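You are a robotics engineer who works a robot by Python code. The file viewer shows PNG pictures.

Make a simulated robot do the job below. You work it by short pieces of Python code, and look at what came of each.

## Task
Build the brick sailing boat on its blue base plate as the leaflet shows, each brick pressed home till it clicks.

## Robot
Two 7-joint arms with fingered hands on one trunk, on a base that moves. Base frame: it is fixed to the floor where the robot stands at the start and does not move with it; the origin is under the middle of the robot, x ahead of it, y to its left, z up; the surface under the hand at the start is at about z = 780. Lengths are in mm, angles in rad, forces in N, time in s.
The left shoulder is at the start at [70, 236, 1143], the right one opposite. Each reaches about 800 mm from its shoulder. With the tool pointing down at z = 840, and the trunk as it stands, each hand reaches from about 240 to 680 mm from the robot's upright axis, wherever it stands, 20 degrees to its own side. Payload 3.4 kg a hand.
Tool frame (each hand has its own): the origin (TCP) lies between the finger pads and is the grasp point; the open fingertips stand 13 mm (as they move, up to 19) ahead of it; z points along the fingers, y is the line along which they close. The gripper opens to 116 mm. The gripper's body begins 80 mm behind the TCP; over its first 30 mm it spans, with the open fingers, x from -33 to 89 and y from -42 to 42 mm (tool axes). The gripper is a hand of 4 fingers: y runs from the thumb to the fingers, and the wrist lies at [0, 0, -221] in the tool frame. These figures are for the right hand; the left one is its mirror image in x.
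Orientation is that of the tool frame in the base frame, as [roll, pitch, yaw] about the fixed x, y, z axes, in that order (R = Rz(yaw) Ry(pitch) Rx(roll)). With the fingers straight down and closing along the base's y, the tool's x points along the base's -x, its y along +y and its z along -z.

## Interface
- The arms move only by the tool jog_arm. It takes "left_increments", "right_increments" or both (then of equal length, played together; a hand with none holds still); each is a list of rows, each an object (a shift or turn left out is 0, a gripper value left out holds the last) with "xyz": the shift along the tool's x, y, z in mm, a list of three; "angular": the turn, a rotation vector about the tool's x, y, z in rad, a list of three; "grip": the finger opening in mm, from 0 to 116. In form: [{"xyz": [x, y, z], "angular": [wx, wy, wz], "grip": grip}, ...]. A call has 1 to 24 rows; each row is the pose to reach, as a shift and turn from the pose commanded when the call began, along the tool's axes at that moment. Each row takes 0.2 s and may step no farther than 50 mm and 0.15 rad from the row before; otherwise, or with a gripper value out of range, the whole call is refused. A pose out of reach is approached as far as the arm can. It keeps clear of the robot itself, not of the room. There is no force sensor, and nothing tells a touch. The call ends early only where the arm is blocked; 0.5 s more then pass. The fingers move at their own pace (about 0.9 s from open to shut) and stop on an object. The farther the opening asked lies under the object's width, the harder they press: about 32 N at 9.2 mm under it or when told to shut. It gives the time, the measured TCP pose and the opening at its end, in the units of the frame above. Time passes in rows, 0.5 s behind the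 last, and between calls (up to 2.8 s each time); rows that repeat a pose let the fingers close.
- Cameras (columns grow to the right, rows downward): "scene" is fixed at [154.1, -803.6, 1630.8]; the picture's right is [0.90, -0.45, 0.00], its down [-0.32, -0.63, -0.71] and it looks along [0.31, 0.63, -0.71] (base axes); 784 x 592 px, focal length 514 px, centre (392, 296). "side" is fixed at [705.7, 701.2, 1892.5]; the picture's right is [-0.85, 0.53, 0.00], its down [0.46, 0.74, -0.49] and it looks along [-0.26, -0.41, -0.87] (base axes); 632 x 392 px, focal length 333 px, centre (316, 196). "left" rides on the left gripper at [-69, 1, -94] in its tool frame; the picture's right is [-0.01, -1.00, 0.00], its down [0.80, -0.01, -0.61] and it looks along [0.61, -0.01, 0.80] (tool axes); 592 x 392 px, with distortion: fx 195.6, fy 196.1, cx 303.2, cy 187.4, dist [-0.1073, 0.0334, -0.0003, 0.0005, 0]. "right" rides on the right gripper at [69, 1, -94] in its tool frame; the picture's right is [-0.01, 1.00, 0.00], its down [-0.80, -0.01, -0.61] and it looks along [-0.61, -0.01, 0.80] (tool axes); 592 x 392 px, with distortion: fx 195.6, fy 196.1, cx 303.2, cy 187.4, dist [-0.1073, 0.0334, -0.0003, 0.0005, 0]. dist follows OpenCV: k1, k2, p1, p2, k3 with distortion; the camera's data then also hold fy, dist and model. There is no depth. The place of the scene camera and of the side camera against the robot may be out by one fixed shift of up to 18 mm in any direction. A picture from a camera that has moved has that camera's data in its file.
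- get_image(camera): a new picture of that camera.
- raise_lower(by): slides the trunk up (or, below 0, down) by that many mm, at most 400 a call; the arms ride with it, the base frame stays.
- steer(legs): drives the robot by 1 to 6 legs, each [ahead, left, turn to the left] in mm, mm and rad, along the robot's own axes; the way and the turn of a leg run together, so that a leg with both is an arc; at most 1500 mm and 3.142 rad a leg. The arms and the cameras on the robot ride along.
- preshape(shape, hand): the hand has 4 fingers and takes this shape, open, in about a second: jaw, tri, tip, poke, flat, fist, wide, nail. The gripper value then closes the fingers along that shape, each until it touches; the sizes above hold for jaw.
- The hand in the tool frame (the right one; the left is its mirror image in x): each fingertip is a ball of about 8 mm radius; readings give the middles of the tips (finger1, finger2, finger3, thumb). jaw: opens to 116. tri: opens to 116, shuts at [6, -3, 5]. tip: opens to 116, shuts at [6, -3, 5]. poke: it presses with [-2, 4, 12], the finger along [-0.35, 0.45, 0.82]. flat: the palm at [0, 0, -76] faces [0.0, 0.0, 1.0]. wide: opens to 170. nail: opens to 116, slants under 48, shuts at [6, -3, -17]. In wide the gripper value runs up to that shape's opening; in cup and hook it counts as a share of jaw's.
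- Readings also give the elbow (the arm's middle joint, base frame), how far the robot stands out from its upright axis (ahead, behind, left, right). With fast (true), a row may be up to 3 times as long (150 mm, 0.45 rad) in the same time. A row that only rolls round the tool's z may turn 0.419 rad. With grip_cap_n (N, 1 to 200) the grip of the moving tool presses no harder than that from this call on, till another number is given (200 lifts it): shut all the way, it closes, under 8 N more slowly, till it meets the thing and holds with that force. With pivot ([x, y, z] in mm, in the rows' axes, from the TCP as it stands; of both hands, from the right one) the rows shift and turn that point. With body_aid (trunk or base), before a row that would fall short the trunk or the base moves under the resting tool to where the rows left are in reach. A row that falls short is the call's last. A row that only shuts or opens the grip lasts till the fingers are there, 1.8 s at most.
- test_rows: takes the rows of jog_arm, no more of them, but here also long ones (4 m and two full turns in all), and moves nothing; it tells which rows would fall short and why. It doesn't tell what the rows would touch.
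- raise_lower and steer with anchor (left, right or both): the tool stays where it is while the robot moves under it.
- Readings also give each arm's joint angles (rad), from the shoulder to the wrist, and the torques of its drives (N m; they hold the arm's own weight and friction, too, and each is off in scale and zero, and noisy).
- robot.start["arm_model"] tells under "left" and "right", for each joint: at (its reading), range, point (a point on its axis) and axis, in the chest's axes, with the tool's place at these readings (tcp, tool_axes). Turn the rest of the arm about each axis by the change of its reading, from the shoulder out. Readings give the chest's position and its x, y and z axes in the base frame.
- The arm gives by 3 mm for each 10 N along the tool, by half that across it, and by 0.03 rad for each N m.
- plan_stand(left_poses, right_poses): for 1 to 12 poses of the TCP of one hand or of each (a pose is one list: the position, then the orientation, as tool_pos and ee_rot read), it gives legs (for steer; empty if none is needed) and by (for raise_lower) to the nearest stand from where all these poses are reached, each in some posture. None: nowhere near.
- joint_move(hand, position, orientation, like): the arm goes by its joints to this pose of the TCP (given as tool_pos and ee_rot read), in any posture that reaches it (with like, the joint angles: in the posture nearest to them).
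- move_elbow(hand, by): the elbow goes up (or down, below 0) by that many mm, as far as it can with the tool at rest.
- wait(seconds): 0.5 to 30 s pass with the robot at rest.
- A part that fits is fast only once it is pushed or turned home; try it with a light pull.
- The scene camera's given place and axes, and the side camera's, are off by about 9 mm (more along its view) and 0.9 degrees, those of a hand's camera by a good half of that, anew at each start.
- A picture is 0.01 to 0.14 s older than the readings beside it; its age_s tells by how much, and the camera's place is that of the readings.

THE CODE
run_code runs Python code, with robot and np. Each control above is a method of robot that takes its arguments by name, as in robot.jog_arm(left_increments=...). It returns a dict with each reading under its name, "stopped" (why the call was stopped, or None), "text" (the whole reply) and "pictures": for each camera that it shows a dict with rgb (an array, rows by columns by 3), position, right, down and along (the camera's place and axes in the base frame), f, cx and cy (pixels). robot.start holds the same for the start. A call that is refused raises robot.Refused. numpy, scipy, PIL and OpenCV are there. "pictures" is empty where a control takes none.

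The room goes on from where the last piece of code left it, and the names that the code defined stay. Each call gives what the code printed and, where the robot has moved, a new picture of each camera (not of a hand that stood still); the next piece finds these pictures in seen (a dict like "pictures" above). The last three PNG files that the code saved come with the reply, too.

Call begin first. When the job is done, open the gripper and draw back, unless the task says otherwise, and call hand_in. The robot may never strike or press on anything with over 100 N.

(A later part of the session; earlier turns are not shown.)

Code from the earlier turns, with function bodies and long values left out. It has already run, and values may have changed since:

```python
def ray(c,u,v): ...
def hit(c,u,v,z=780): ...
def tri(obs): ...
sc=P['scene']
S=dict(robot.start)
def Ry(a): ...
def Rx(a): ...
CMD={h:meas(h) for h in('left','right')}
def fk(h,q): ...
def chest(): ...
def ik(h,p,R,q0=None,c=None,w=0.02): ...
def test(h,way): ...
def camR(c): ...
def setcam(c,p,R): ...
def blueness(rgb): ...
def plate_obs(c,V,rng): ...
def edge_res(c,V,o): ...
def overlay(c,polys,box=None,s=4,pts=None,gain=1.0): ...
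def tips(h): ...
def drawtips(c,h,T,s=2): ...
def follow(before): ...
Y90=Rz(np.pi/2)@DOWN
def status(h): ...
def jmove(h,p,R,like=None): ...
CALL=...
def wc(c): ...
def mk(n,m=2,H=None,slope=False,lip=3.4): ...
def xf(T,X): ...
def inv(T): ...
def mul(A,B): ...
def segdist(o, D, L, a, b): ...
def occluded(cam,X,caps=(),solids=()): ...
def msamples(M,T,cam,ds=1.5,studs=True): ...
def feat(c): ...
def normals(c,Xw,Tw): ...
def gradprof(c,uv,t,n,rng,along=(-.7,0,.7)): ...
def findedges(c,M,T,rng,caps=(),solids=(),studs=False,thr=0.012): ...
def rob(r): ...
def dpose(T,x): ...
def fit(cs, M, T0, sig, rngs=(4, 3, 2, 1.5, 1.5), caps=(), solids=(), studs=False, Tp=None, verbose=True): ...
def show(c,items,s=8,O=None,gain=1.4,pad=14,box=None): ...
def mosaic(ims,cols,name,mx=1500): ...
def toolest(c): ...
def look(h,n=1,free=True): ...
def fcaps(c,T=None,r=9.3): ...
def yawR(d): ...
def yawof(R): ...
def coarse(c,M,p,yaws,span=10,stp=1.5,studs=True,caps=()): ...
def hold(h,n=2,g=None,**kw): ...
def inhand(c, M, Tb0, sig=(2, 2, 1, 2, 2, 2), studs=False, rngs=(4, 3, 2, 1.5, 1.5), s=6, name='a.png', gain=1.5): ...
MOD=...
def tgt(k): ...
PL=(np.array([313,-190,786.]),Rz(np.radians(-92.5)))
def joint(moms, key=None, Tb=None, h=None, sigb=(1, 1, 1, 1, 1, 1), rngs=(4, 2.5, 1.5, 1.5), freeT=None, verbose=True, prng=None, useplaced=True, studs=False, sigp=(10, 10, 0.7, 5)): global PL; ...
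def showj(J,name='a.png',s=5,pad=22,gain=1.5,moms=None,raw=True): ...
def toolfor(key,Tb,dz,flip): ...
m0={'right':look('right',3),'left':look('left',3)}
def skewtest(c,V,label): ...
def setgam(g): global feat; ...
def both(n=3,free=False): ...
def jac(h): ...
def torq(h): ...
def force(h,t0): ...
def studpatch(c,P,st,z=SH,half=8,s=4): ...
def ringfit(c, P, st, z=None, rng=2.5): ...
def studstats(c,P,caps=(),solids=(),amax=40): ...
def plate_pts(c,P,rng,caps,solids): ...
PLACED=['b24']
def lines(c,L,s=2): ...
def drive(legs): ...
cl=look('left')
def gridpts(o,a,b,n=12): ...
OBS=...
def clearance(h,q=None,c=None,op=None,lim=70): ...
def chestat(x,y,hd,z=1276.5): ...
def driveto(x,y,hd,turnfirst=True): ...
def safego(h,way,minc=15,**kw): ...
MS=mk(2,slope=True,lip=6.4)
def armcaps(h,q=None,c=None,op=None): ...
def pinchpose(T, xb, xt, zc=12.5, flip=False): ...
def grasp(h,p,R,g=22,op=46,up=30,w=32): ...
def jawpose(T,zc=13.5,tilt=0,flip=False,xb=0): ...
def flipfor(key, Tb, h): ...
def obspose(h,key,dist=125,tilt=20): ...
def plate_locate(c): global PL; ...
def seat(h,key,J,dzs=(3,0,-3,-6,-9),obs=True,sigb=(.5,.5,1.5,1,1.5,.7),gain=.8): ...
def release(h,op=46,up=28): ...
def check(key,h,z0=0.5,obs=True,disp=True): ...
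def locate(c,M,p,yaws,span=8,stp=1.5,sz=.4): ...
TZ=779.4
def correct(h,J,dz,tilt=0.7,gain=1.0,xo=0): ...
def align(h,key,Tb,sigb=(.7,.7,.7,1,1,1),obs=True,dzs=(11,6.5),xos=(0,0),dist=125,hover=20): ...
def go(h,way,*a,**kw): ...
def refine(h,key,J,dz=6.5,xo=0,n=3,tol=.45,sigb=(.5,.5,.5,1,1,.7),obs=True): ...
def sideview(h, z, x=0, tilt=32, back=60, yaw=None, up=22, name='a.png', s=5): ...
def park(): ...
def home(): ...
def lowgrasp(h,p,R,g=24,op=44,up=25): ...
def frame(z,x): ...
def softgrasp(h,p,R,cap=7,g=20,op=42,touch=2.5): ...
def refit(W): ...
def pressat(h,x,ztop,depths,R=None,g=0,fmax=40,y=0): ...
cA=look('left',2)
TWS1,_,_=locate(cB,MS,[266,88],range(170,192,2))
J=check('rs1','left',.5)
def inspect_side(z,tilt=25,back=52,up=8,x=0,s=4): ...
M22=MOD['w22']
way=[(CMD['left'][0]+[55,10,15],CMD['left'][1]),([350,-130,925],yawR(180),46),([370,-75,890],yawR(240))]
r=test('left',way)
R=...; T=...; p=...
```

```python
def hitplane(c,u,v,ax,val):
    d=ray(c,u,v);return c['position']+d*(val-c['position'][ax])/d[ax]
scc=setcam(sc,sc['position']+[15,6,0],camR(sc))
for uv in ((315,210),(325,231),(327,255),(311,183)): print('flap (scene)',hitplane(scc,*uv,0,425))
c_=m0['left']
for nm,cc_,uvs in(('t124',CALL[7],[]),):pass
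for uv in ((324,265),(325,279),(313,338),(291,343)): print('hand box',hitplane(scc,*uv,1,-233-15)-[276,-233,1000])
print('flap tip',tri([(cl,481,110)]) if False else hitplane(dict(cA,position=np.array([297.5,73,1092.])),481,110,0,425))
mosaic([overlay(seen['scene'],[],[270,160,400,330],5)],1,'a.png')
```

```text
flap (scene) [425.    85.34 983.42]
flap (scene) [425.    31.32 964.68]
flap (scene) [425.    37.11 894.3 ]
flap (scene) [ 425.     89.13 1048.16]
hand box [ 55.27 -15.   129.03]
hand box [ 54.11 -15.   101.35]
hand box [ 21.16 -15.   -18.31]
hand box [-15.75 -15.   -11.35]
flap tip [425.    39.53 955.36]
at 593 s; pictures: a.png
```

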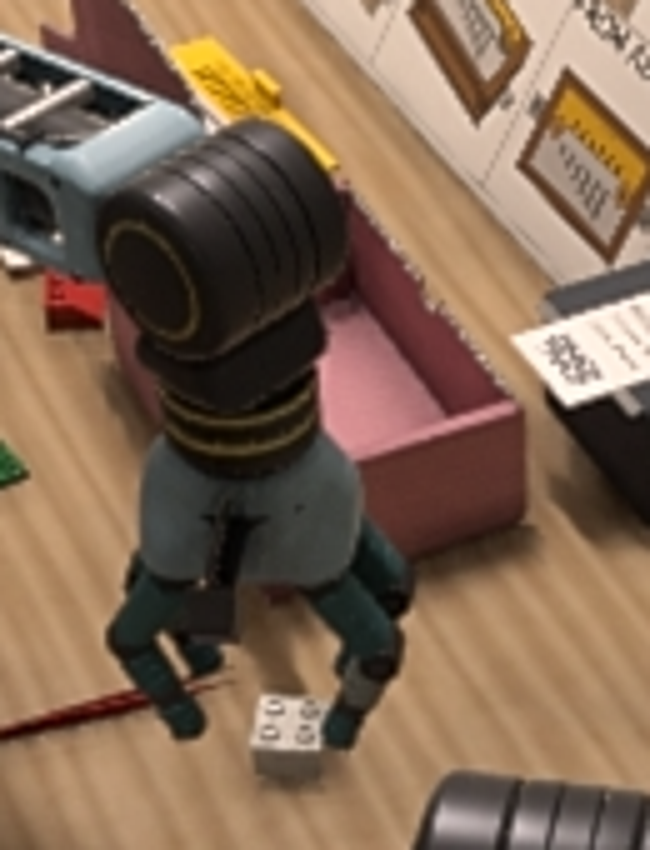

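```python
_ac=armcaps
def armcaps(h,q=None,c=None,op=None):
    C=_ac(h,q,c,op);cp,cR=c or chest();q=np.array(S[h+'_joint angles']) if q is None else q
    p,R,_=fk(h,q);T=(cR@p+cp,cR@R);s=1 if h=='right' else -1
    C['box']=(xf(T,[-s*38,0,-104]),xf(T,[-s*38,0,-126]),22);return C
OBS['lid']=np.vstack([gridpts([425,86,840],[0,210,0],[0,0,208],8),gridpts([425,31,870],[0,322,0],[0,0,100],8),gridpts([427,82,780],[0,218,0],[0,0,65],8),gridpts([427,82,845],[0,218,0],[138,0,0])])
if safego('left',[(p+[-6,-12,40],R,44)],minc=8):
    c=look('left',2);T,O,qq=locate(c,M22,T[0],yawof(T[1])+np.arange(-2,3,1),3,1);p,R=pinchpose(T,-1,19,13)
    if qq>.7:
        c1=grasp('left',p,R,op=44,up=20)
        Tb=inhand(c1,M22,mul(inv((p,R)),T),sig=(2,2,2,1,3,2),s=5,gain=1.0)
        safego('left',[([365,-75,880],R),([340,-90,930],yawR(180)),([320,-110,950],Y90)],minc=8)
```

```text
left t 594.4 pos [383.3 -40.6 836. ] err [ 1.17  1.09 -0.88] rerr [ 0.07 -0.08 -0.42] open 44.2 q [ 0.58  0.74 -1.17  1.91  0.81 -1.48  0.53] chest z 1282.1
  clear {('lid', 'fore'): 57, ('lid', 'wrist'): 36, ('lid', 'fing'): 59, ('lid', 'box'): 24} elbow [211.9, 211.0, 1106.4]
 fit p [398.71 -13.65 779.16] rpy [-0.   -0.03 60.35] n 114 inl 112 med 0.12 sd [0.13 0.2  0.29 0.1  0.1  0.32]
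left t 599.5 pos [389.8 -30.6 798.5] err [0.99 0.44 1.85] rerr [ 0.03 -0.12  0.27] open 21.3 q [ 0.55  0.71 -1.19  1.78  0.77 -1.39  0.48] chest z 1282.1
[[-19.2, 17.6, 5.1], [19.0, 22.7, 5.7], [19.0, -22.0, 6.6], [-18.5, -19.2, 5.2]]
 fit p [-19.55   0.   -18.01] rpy [ -0.23  -0.05 179.94] n 95 inl 94 med 0.07 sd [0.25 0.14 0.26 0.47 0.31 0.31]
left t 608.9 pos [ 320.8 -110.7  950.7] err [ 0.8 -0.7  0.7] rerr [ 0.34 -0.21  0.27] open 21.8 q [ 1.04  0.67 -1.49  2.25  1.09 -1.64 -1.59] chest z 1281.5
  clear {} elbow [289.5, 194.6, 1166.6]
at 609 s; pictures: scene, left, side, a.png
```

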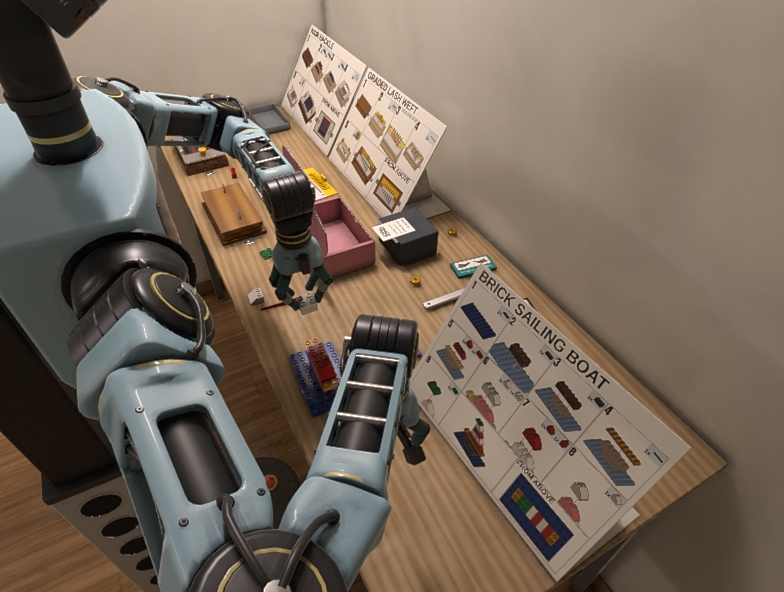

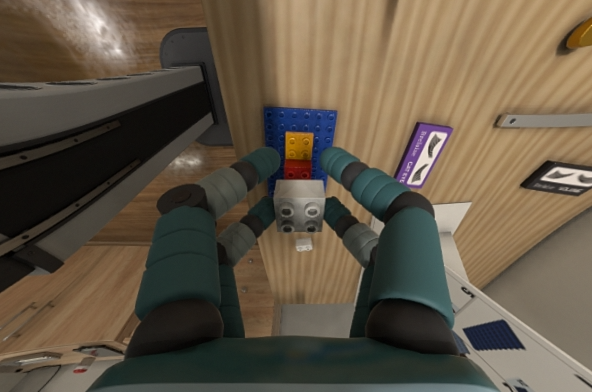

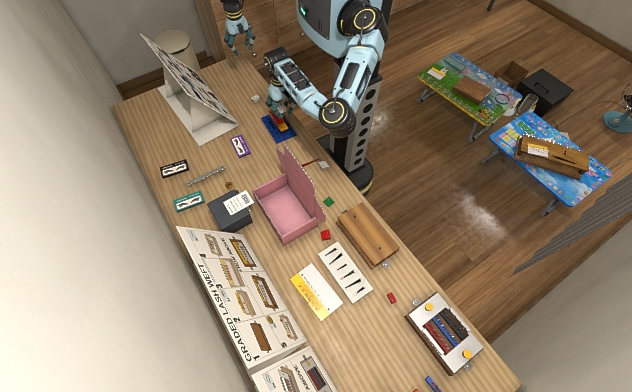

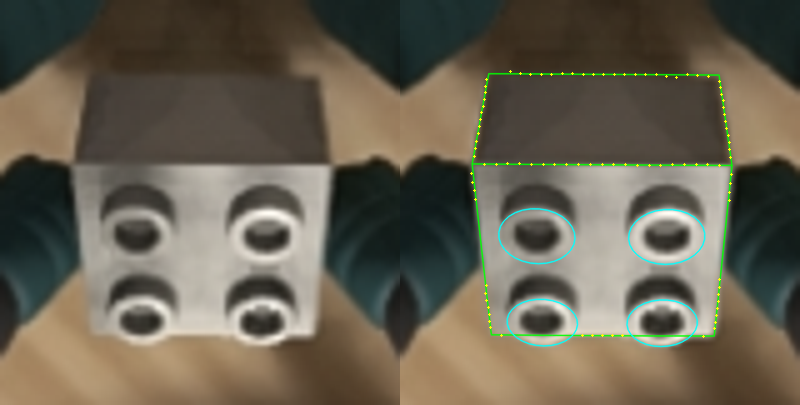

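```python
go('left',[(None,None,17),(None,None,13),(None,None,13)],quiet=True);print(tips('left').tolist())
c=look('left',3);Tb=inhand(c,M22,Tb,sig=(1,1,1,1,2,1),name=None)
J=align('left','w22',Tb,dist=135,sigb=(.7,.7,.7,1,2,1));J=refine('left','w22',J,dz=6)
if abs(J['e'][0])<.6 and abs(J['e'][1])<.6:
    J=seat('left','w22',J,dzs=(3,0,-3,-5,-7),gain=.6,sigb=(.5,.5,1.5,1,3,.7))
    if J['e'][2]<3.3: go('left',[(None,None,22)],quiet=True);release('left',up=25);J=check('w22','left')
```

```text
[[-18.9, 2.3, -1.1], [19.1, 21.0, 4.9], [19.0, -20.1, 4.7], [-18.3, -7.9, 0.6]]
 fit p [-19.38   0.32 -17.95] rpy [  -0.46    0.18 -179.86] n 57 inl 55 med 0.07 sd [0.4  0.19 0.33 0.63 0.41 0.33]
0rP:102/0.06 0rS:273/0.34 0rB:81/0.15 0lP:67/0.07 0lS:122/0.20 0lB:59/0.07
 plate [ 316.23 -184.99  785.87] -92.68
 REL w22 [ 0.51 -0.71 43.85 -0.19  0.16  0.03] sd [0.3  0.18 0.15 0.39 0.36 0.3 ]
0rP:96/0.06 0rS:267/0.34 0rB:73/0.35 0lP:61/0.08 0lS:81/0.16 0lB:56/0.10
 plate [ 315.94 -185.27  785.93] -92.55
 REL w22 [-0.53 -0.11 20.27 -0.4  -0.09 -0.31] sd [0.3  0.18 0.17 0.51 0.48 0.33]
0rP:95/0.06 0rS:267/0.34 0rB:72/0.40 0lP:61/0.11 0lS:81/0.25 0lB:56/0.06 1rP:98/0.05 1rS:265/0.35 1rB:77/0.18 1lP:58/0.07 1lS:89/0.18 1lB:58/0.08
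 plate [ 315.88 -185.25  785.89] -92.53
 REL w22 [-1.23  0.11 11.65 -0.26 -0.22 -0.2 ] sd [0.22 0.15 0.14 0.39 0.32 0.24]
0rP:98/0.06 0rS:264/0.36 0rB:76/0.19 0lP:58/0.08 0lS:90/0.14 0lB:60/0.10 1rP:99/0.06 1rS:241/0.37 1rB:83/0.35 1lP:58/0.08 1lS:85/0.12 1lB:58/0.08
 plate [ 316.01 -185.17  785.91] -92.56
 REL w22 [ 0.68  0.49  7.08  0.33 -0.21  0.26] sd [0.22 0.15 0.13 0.38 0.33 0.23]
0rP:103/0.06 0rS:238/0.38 0rB:84/0.30 0lP:56/0.11 0lS:133/0.19 0lB:59/0.06
 plate [ 316.02 -185.43  785.93] -92.49
 REL w22 [ 0.65  0.39  5.03 -0.13  0.48 -0.4 ] sd [0.22 0.17 0.13 0.48 0.36 0.29]
0rP:102/0.06 0rS:239/0.37 0rB:82/0.35 0lP:56/0.10 0lS:128/0.13 0lB:57/0.06
 plate [ 315.75 -185.16  785.94] -92.43
 REL w22 [-0.21  0.14  5.56  0.1   0.29  0.09] sd [0.24 0.17 0.15 0.5  0.37 0.3 ]
dz  3.0 dev [ 0.94 -0.15 -0.48] F [-0.24  0.62  2.11] REL [-0.03 -0.12  3.82  0.18 -0.06  0.09] B [18.8   0.41 17.35]
dz  0.0 dev [ 0.61 -0.21  2.76] F [-0.37  1.8   6.95] REL [ 0.21 -0.11  3.35  0.07 -1.06 -0.04] B [19.13  0.24 17.01]
dz -3.0 dev [ 0.65 -0.99  4.07] F [ 0.18  1.11 11.59] REL [ 0.35  0.07  2.88  0.25 -0.53 -0.03] B [19.01  0.17 16.65]
dz -5.0 dev [0.36 0.31 5.09] F [ 0.59 -0.19  9.89] REL [-0.24  0.    1.2   0.13 -0.44 -0.  ] B [18.71  0.29 16.41]
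dz -7.0 dev [-0.02 -0.14  5.17] F [ 1.06  0.32 12.09] REL [-0.2  -0.09  0.52 -0.21 -1.14 -0.03] B [18.69 -0.01 15.96]
0rP:103/0.05 0rS:235/0.36 0rB:89/0.35 0lP:83/0.09 0lS:221/0.19 0lB:117/0.09
 plate [ 317.21 -183.63  786.13] -92.15
 REL w22 [-0.38  0.05 -0.06 -0.16  0.73  0.12] sd [0.19 0.15 0.18 0.5  0.42 0.29]
at 631 s; pictures: scene, right, left, side, a.png
```

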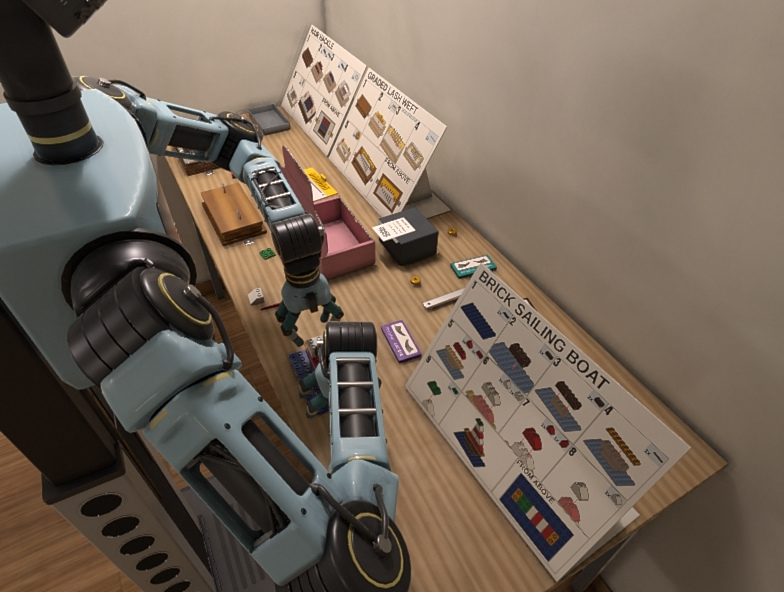

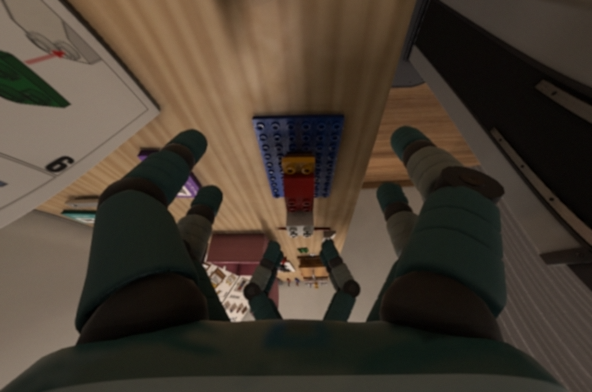

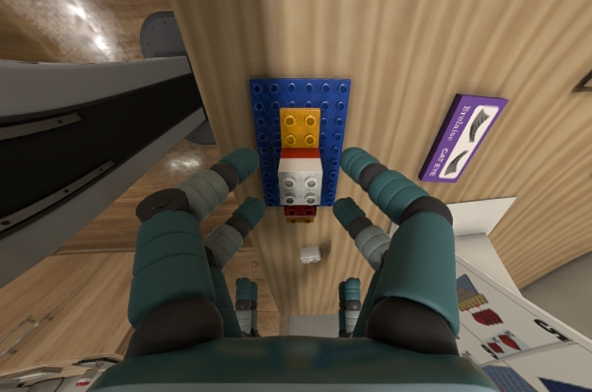

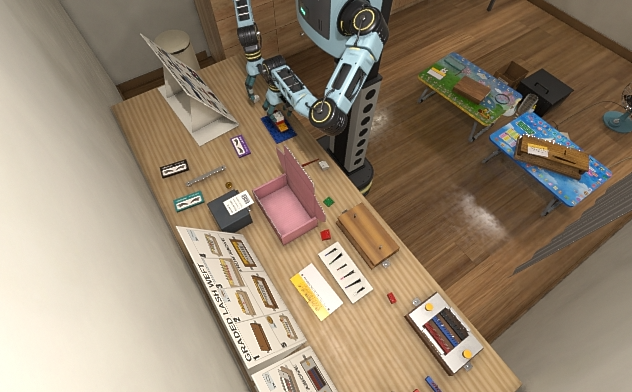

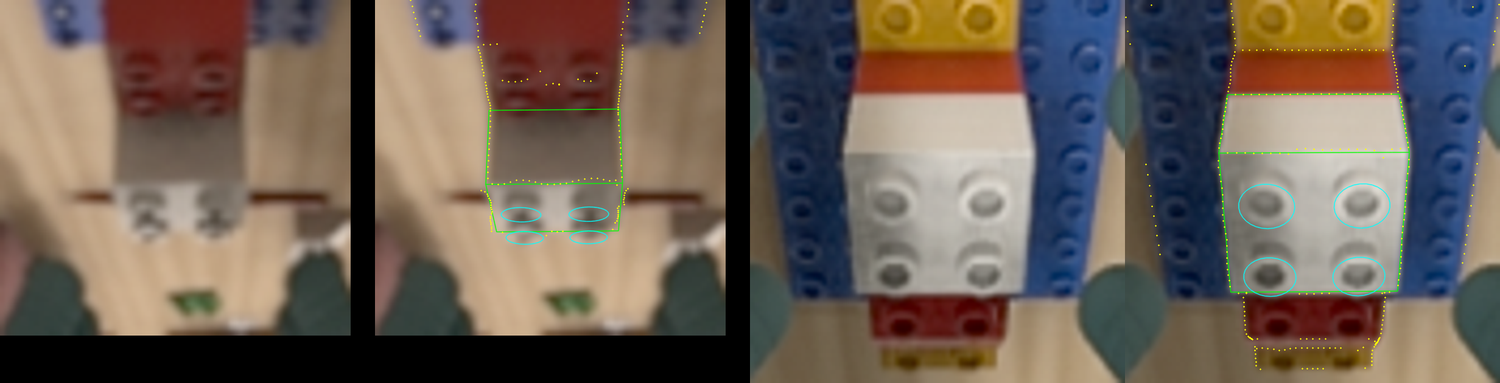

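```python
pressat('left',-16-19,83.2+3.7,[0,3,6,8],g=2);PLACED.append('w22')
def parkright():
    pr=CMD['right'][0]
    if pr[1]>-430: go('right',[(pr+[0,-70,30],None,46),([305,-480,985],Y90)],quiet=True)
parkright()
p,R=pinchpose(TWS1,-4,-19,12.5)
way=[([315,-90,950],Y90,44),([310,20,930],yawR(180)),([290,70,900],yawR(270)),(p+[0,0,50],R,44)]
r=test('left',way)
if 'every row' in r['text'] and safego('left',way):
    c=look('left',2);T,O,qq=locate(c,MS,TWS1[0],yawof(TWS1[1])+np.arange(-4,5,2),5,1)
    mosaic(show(c,[(MS,T)],4,O,1.0,pad=40),2,'a.png')
```

```text
d   0.0 tool z 0.2 lat [ 1.1  -0.43] F [ 0.11 -2.65  0.57]
d   3.0 tool z 0.3 lat [ 0.21 -0.51] F [ 1.45 -1.77  7.38]
d   6.0 tool z -0.7 lat [0.71 0.6 ] F [ 2.69 -1.04 15.98]
d   8.0 tool z -0.9 lat [0.8  0.56] F [ 3.57  1.03 20.15]
left hand would fall short: row 3, 4 (row 3: joint 3, 7 at its end (1 is at the shoulder); short by 27.0 mm and 1.92 rad; another posture of the arm reaches the last pose; with body_aid the robot looks for a place from which the rows are in reach)
left fingertips at the last pose, as now bent (base frame): [[268.0, 100.0, 841.0], [230.0, 103.0, 842.0], [229.0, 94.0, 843.0], [267.0, 92.0, 843.0]]
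at 642 s; pictures: scene, right, left, side
```

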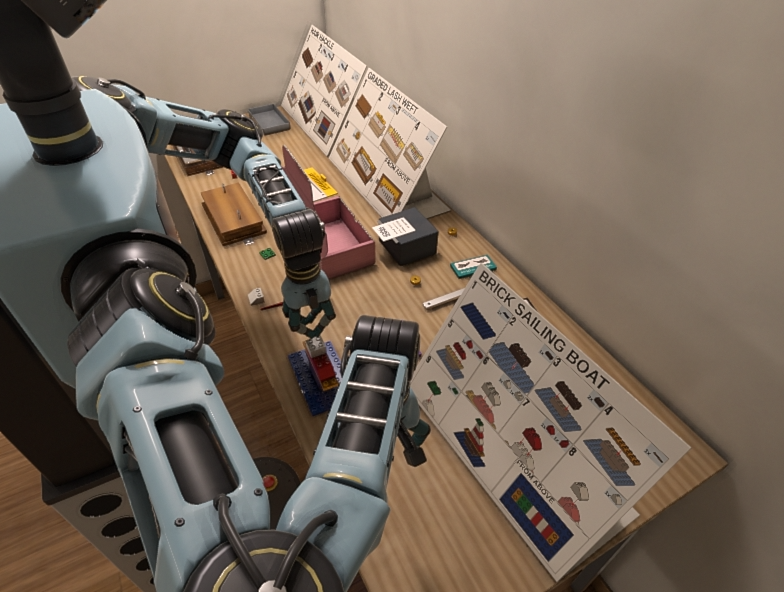

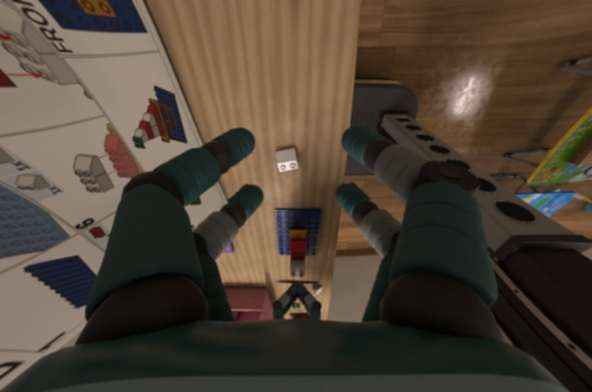

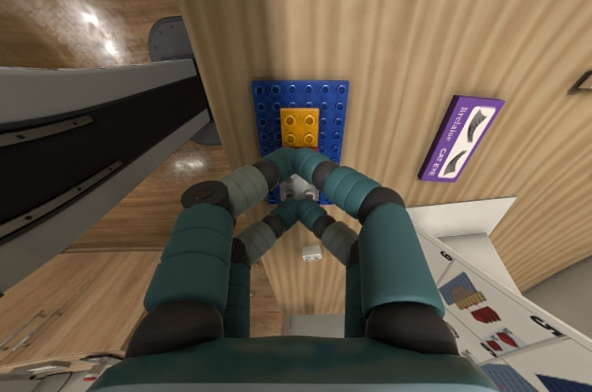

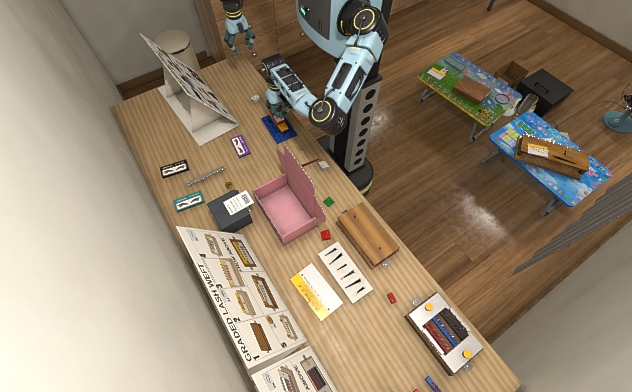

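```python
go('left',[([315,-100,950],Y90,44)],quiet=True)
driveto(-50,-190,0)
if safego('left',[([290,20,930],yawR(180)),([280,70,900],yawR(270)),(p+[0,0,50],R,44)]):
    c=look('left',2);T,O,qq=locate(c,MS,TWS1[0],yawof(TWS1[1])+np.arange(-4,5,2),5,1)
    mosaic(show(c,[(MS,T)],4,O,1.0,pad=40),2,'a.png')
```

```text
base [-46.6, -185.2, 0.0] chest [-46.5, -190.2, 1281.3] [363.0, 263.0, 455.0, 577.0]
left t 657.0 pos [248.2  94.5 847.9] err [ 0.68 -0.88  1.45] rerr [-0.1  -0.01  0.19] open 42.5 q [ 0.43  1.31 -1.17  2.2   0.92 -1.17  2.44] chest z 1283.0
  clear {} elbow [70.9, 305.4, 1203.9]
 fit p [261.75  93.7  779.55] rpy [  0.01  -0.04 175.73] n 146 inl 141 med 0.12 sd [0.12 0.06 0.28 0.1  0.1  0.28]
at 657 s; pictures: scene, right, left, side, a.png
```

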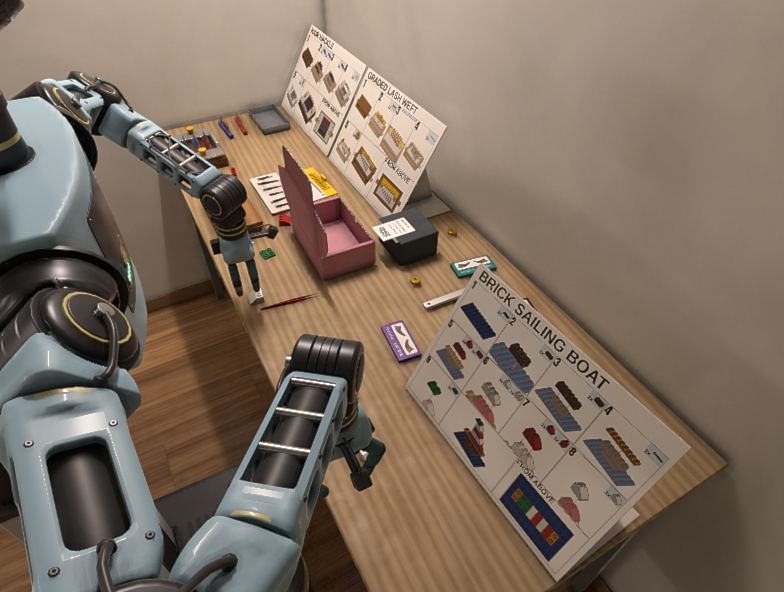

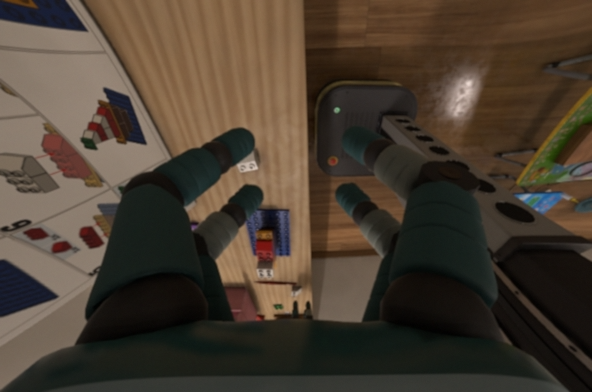

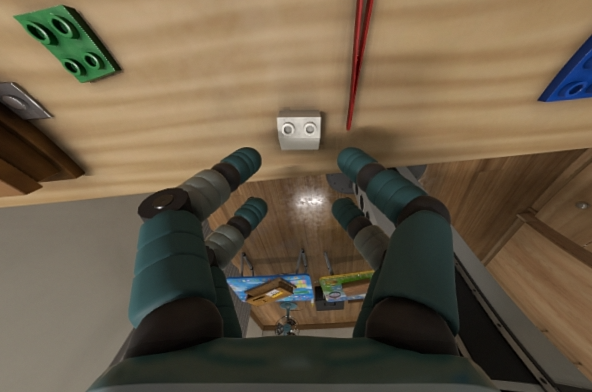

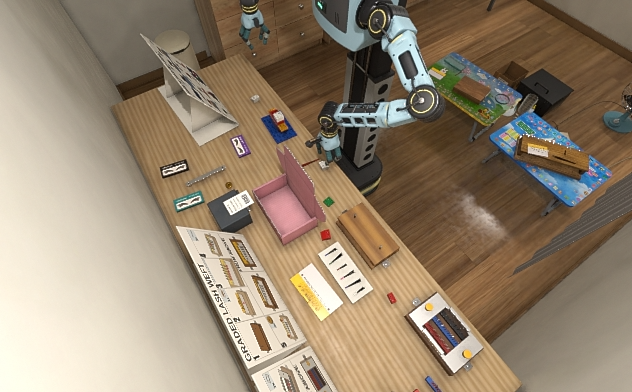

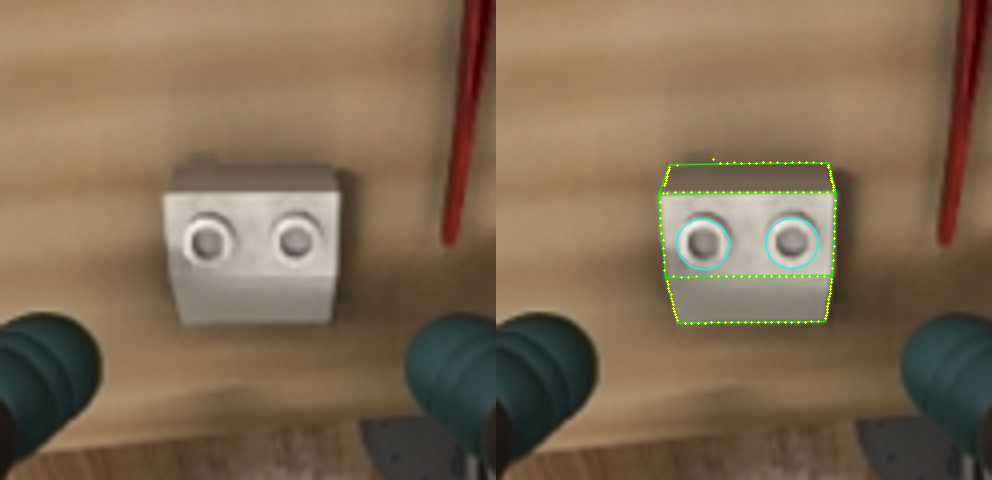

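```python
print('tweezer end',xf(inv(T),hit(c,349,128,TZ+4)))
p,R=pinchpose(T,-4.5,-19,12.5)
c1=grasp('left',p,R,op=40)
Tb=inhand(c1,MS,mul(inv((p,R)),T),sig=(2,2,2,1,3,2),name=None)
if safego('left',[([280,70,900],yawR(270)),([280,20,940],yawR(180)),([255,-80,965],Y90)]):
    driveto(20,-190,0)
    J=align('left','ws1',Tb,dist=150,xos=(1.3,.3),hover=27,sigb=(.7,.7,.7,1,2,1));J=refine('left','ws1',J,dz=6,xo=.2)
```

```text
tweezer end [-2.14 40.6   3.84]
left t 662.1 pos [247.7  94.9 798.2] err [0.4  0.12 1.63] rerr [-0.13  0.2  -0.23] open 21.7 q [ 0.38  1.21 -1.2   2.04  0.83 -1.1   2.43] chest z 1283.0
[[-19.1, 21.0, 5.4], [18.9, 7.5, 0.2], [18.8, -5.7, 0.8], [-19.0, -20.5, 5.1]]
 fit p [ 13.92   0.12 -17.94] rpy [   0.09   -0.37 -179.35] n 128 inl 109 med 0.14 sd [0.14 0.1  0.24 0.43 0.22 0.25]
left t 674.6 pos [255.6 -80.3 964.7] err [ 0.6 -0.3 -0.3] rerr [ 0.17 -0.21  0.16] open 23.5 q [ 1.06  0.79 -1.47  2.33  1.13 -1.63 -1.63] chest z 1283.2
  clear {} elbow [208.9, 223.5, 1181.2]
base [16.4, -193.5, 0.001] chest [19.4, -194.7, 1282.1] [363.0, 263.0, 472.0, 577.0]
0rP:101/0.04 0rS:375/0.36 0rB:33/0.11 0lP:94/0.07 0lS:274/0.16 0lB:127/0.12
 plate [ 316.01 -183.12  785.94] -92.08
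 REL ws1 [-1.27  0.7  52.17  0.33  1.02 -0.68] sd [0.14 0.12 0.16 0.37 0.25 0.25]
0rP:101/0.05 0rS:297/0.33 0rB:36/0.46 0lP:88/0.08 0lS:251/0.18 0lB:122/0.15
 plate [ 315.87 -183.19  785.68] -91.96
 REL ws1 [ 1.65  0.09 26.77  0.14  0.69  0.06] sd [0.13 0.11 0.17 0.4  0.26 0.26]
0rP:101/0.05 0rS:295/0.33 0rB:37/0.37 0lP:88/0.07 0lS:251/0.17 0lB:122/0.19 1rP:101/0.05 1rS:235/0.33 1rB:42/0.42 1lP:73/0.09 1lS:241/0.15 1lB:102/0.26
 plate [ 315.68 -183.3   785.61] -91.93
 REL ws1 [ 2.3   0.28 10.68 -0.32 -0.05  0.13] sd [0.11 0.1  0.15 0.32 0.19 0.22]
0rP:101/0.06 0rS:234/0.32 0rB:42/0.40 0lP:73/0.08 0lS:240/0.15 0lB:102/0.17 1rP:101/0.05 1rS:236/0.30 1rB:32/0.20 1lP:77/0.08 1lS:242/0.10 1lB:89/0.14
 plate [ 315.41 -183.    785.63] -91.9
 REL ws1 [ 1.16 -0.17  4.68 -0.07 -0.94 -0.02] sd [0.11 0.09 0.14 0.32 0.21 0.22]
0rP:101/0.05 0rS:222/0.32 0rB:39/0.45 0lP:79/0.09 0lS:231/0.12 0lB:94/0.09
 plate [ 315.88 -182.75  785.5 ] -92.02
 REL ws1 [ 0.2   0.84  6.18  0.56 -1.28 -0.31] sd [0.14 0.1  0.17 0.4  0.24 0.25]
0rP:101/0.05 0rS:257/0.33 0rB:29/0.64 0lP:87/0.09 0lS:248/0.11 0lB:91/0.09
 plate [ 315.77 -182.41  785.54] -92.07
 REL ws1 [ 0.06 -0.15  7.28  0.52 -1.06 -0.02] sd [0.15 0.11 0.19 0.43 0.26 0.27]
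at 689 s; pictures: scene, right, left, side, a.png
```

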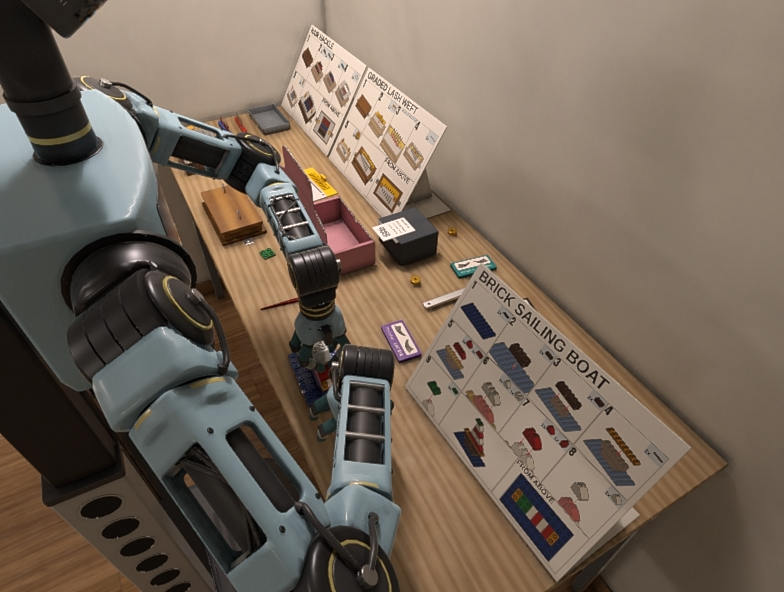

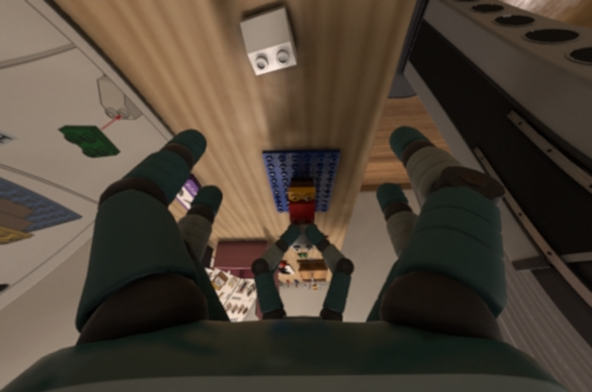

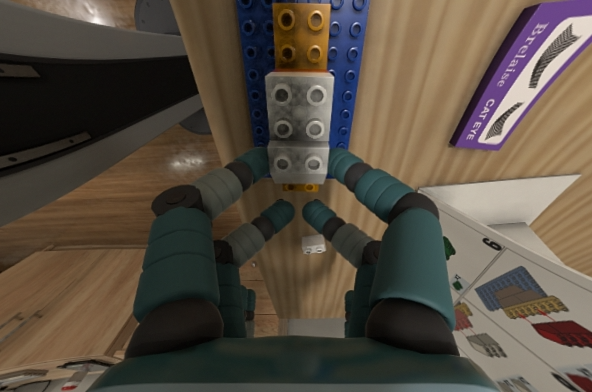

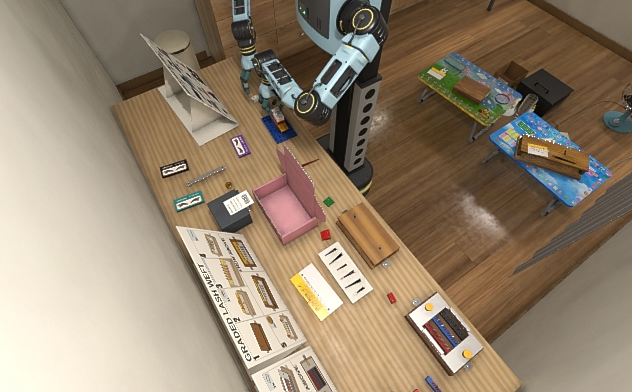

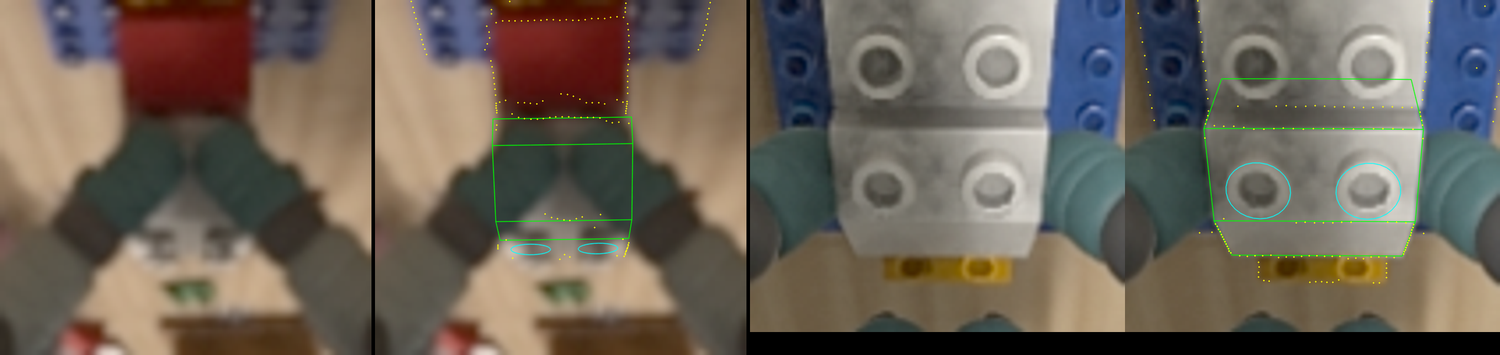

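```python
J=seat('left','ws1',J,dzs=(3,0,-3,-5,-7),gain=.6,sigb=(.5,.5,1.5,1,3,.7))
if J['e'][2]<3.3:
    release('left',up=22)
    pressat('left',8+19+1,83.2+4.5,[-1,2,5,8],g=2)
    go('left',[(CMD['left'][0]+[0,25,10],None,50)],quiet=True);hold('left',2,50)
    J=check('ws1','left',0);PLACED.append('ws1')
```

```text
dz  3.0 dev [ 0.02  0.05 -0.02] F [-0.33  0.87  1.55] REL [ 0.51 -0.34  4.06 -0.07 -0.58  0.51] B [-13.59   0.04  18.13]
dz  0.0 dev [ 0.21 -0.22  0.61] F [-0.8   1.07  5.7 ] REL [ 0.26  0.11  3.36 -0.04 -1.64  0.13] B [-13.38   0.26  16.98]
dz -3.0 dev [0.27 0.59 1.02] F [-0.83  1.95  8.98] REL [ 0.42  0.06  2.91 -0.32 -2.21  0.26] B [-13.37   0.17  14.68]
dz -5.0 dev [-0.24  0.48  1.65] F [ 0.95 -0.93  9.06] REL [ 0.43  0.05  2.89 -0.1  -2.29  0.16] B [-13.37  -0.05  13.25]
dz -7.0 dev [-1.24 -0.54  2.32] F [1.6  0.68 9.57] REL [ 0.52 -0.    2.71 -0.22 -2.35  0.18] B [-13.37  -0.29  10.93]
d  -1.0 tool z 2.1 lat [-0.95 -0.08] F [-0.58  2.72  8.17]
d   2.0 tool z 0.4 lat [-1.34  0.04] F [-2.22  1.92 10.59]
d   5.0 tool z -1.7 lat [-1.14 -0.54] F [-0.92  2.   15.65]
d   8.0 tool z -1.9 lat [-1.09 -0.85] F [-1.48  0.15 21.09]
0rP:101/0.05 0rS:256/0.23 0rB:114/0.20 0lP:145/0.07 0lS:315/0.15 0lB:96/0.08
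 plate [ 314.25 -182.58  785.68] -91.73
 REL ws1 [ 0.45  0.1   0.2  -0.05 -0.6  -0.14] sd [0.16 0.13 0.14 0.48 0.38 0.37]
at 709 s; pictures: scene, left, side, a.png
```

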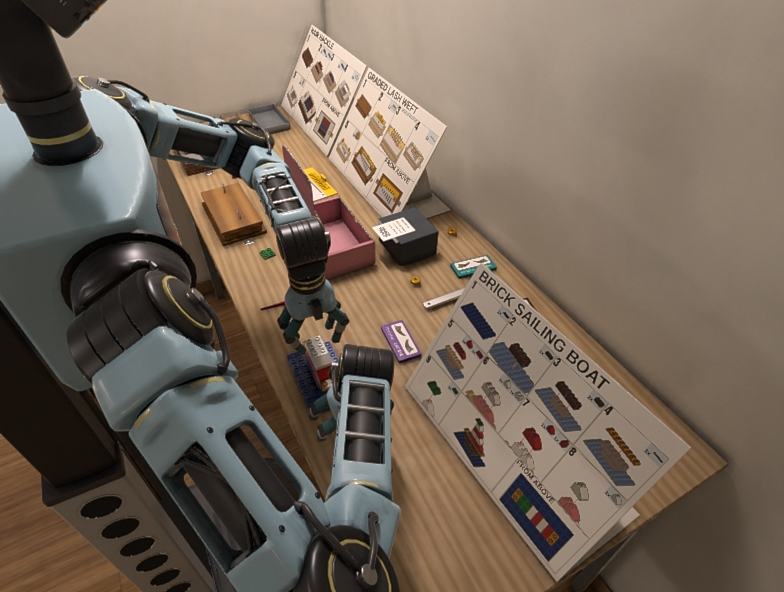

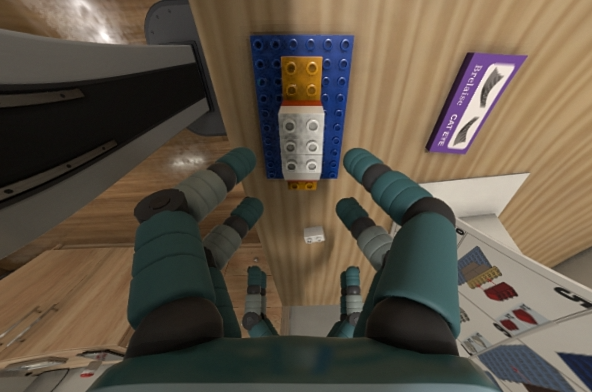

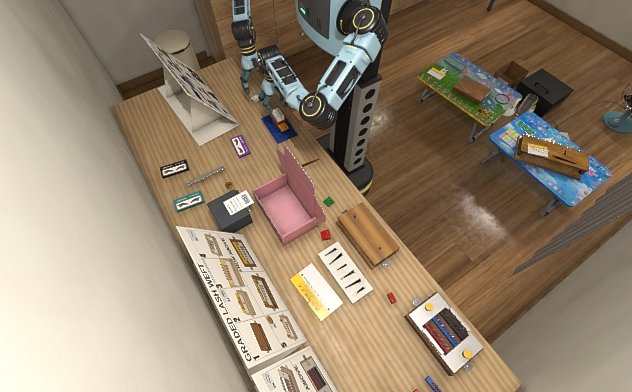

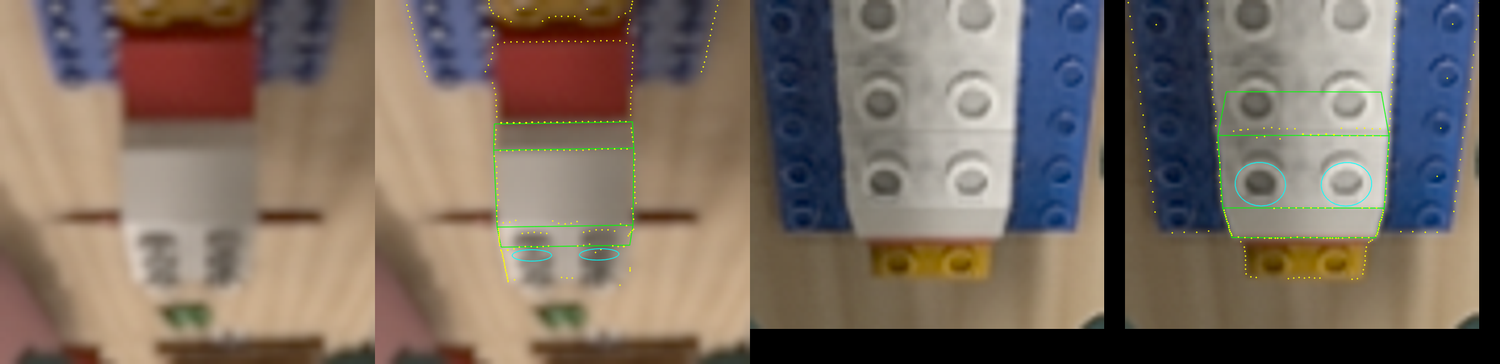

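```python
def inspect_side(z,tilt=25,back=52,up=8,x=0,s=4,ztop=None):
    parkright();p,R=sideview('left',z,x=x,tilt=tilt,back=back,up=up)
    hi=xf(PL,[x-10,0,(ztop or z)+50])
    go('left',[(np.r_[CMD['left'][0][:2],max(CMD['left'][0][2],hi[2])],None,100),(hi,yawR(178)),(np.r_[p[:2]+[8,0],hi[2]-15],R),(p,R)],step=20,quiet=True)
    c=look('left',4);J=joint([{'left':c}],prng=6);cc=J['cams'][0,'left']
    a,b=show(cc,[(dict(MOD[k],studs=[]),mul(J['P'],tgt(k))) for k in PLACED],s,None,1.3,12);mosaic([a[::-1,::-1],b[::-1,::-1]],2,'a.png')
    go('left',[(np.r_[p[:2]+[15,0],hi[2]-15],R),(hi+[15,0,0],R),(hi+[15,10,10],yawR(170),50)],quiet=True)
    return cc
driveto(-20,-190,0)
cc=inspect_side(76,tilt=30,back=58,ztop=84,s=5)
```

```text
base [-22.1, -189.5, 0.008] chest [-18.2, -190.8, 1282.0] [370.0, 263.0, 365.0, 550.0]
0lP:83/0.08 0lS:789/0.26
 plate [ 314.18 -183.5   785.18] -91.8
at 722 s; pictures: scene, right, left, side, a.png
```

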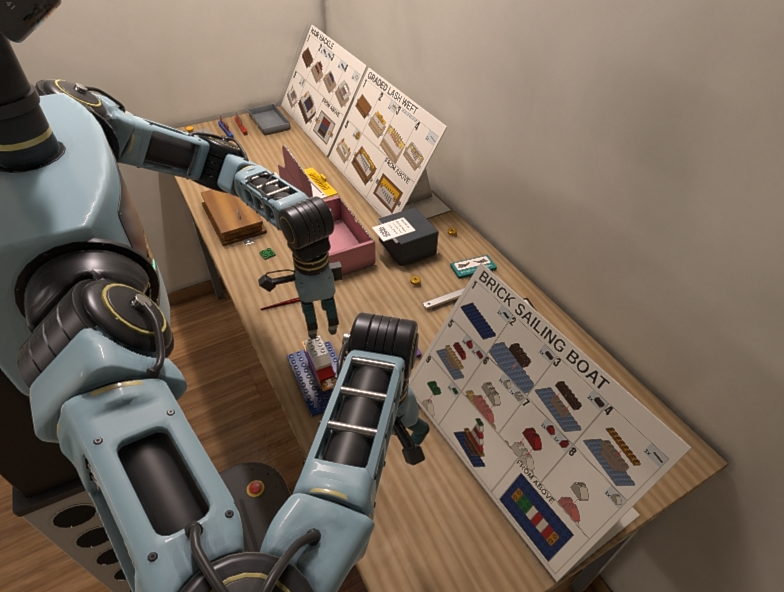

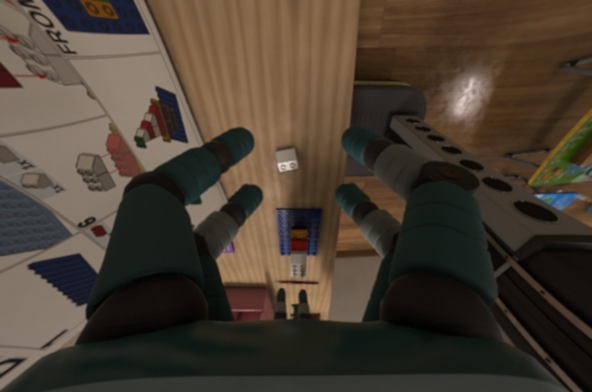

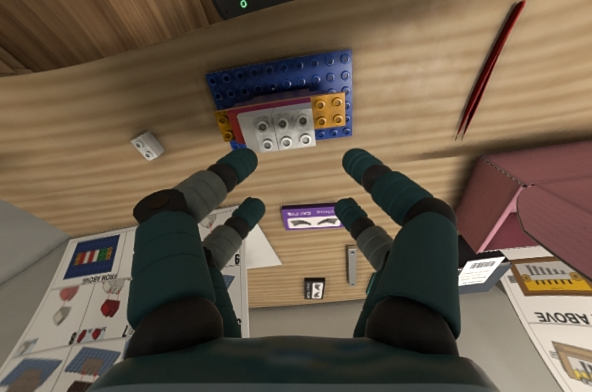

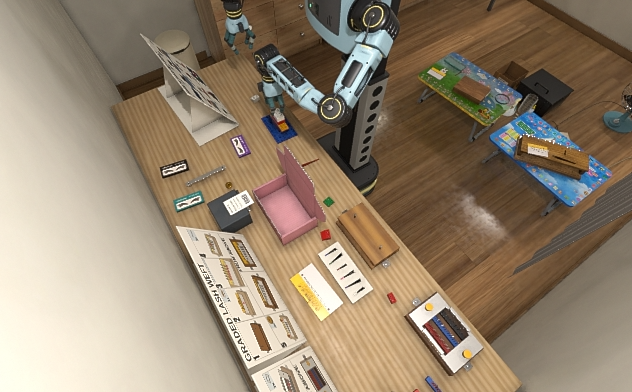

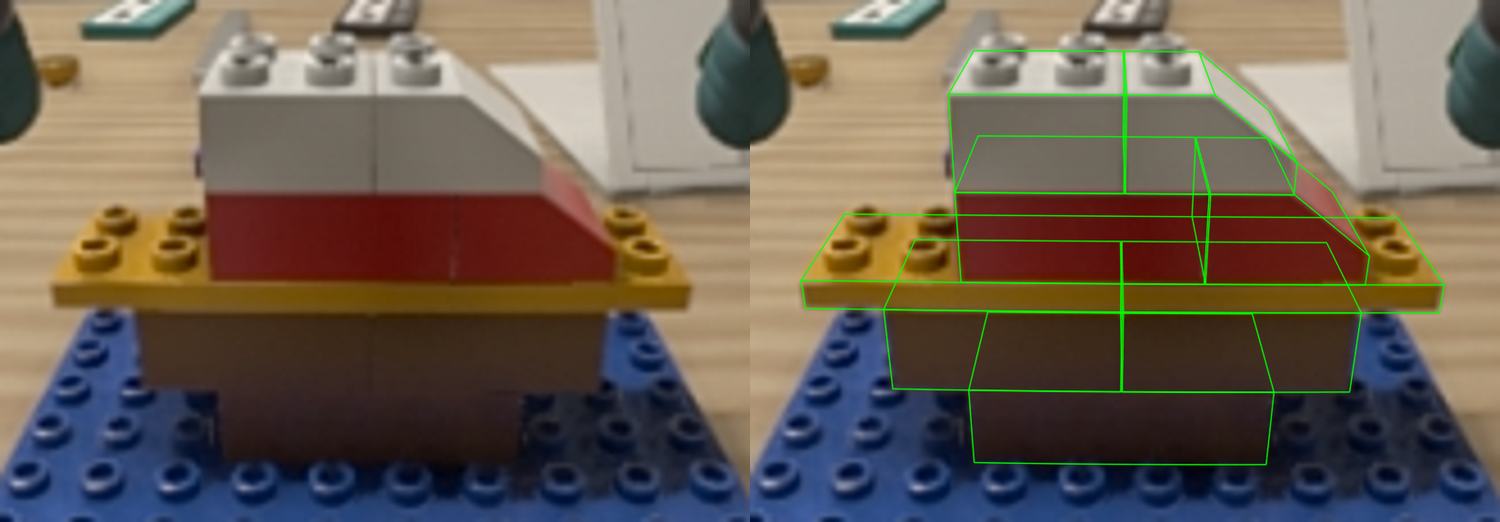

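```python
park();driveto(10,250,0)
def lean(phi,th,roll=0):
    # left hand, camera side toward azimuth phi, wrist leaning that way by th
    return yawR(phi)@Ry(np.radians(th))@Rx(np.radians(roll))
VS=[]
for p_,R_ in (([350,500,960],yawR(100)),([425,490,880],lean(90,25)),([455,460,860],lean(70,35))):
    if safego('left',[(p_,R_,70)]): VS.append(look('left',2))
mosaic([v['rgb'][::-1,::-1] for v in VS],2,'a.png')
```

```text
parked {} {} [235.7, 223.8, 1185.9] [67.2, -702.6, 1292.2] [353.0, 263.0, 477.0, 578.0] [1.059, 0.798, -1.363, 2.435, 1.21, -1.723, -1.574]
base [9.5, 246.0, 0.005] chest [14.1, 245.7, 1281.7] [353.0, 263.0, 477.0, 578.0]
left t 733.5 pos [347.8 501.6 962.1] err [-2.2  1.6  2.1] rerr [0.13 0.23 0.13] open 69.0 q [ 0.96  1.31 -1.31  2.32  1.24 -1.44 -1.96] chest z 1282.6
  clear {} elbow [165.4, 739.9, 1229.7]
left t 735.1 pos [424.5 489.5 881.6] err [-0.5 -0.5  1.6] rerr [-0.1  -0.13  0.05] open 68.8 q [ 0.81  1.19 -1.29  1.78  1.62 -0.98 -2.72] chest z 1282.6
  clear {} elbow [177.7, 727.1, 1203.6]
NOT GOING [455, 460, 860] 3.2381951975710974 {}
at 735 s; pictures: scene, right, left, side, a.png
```

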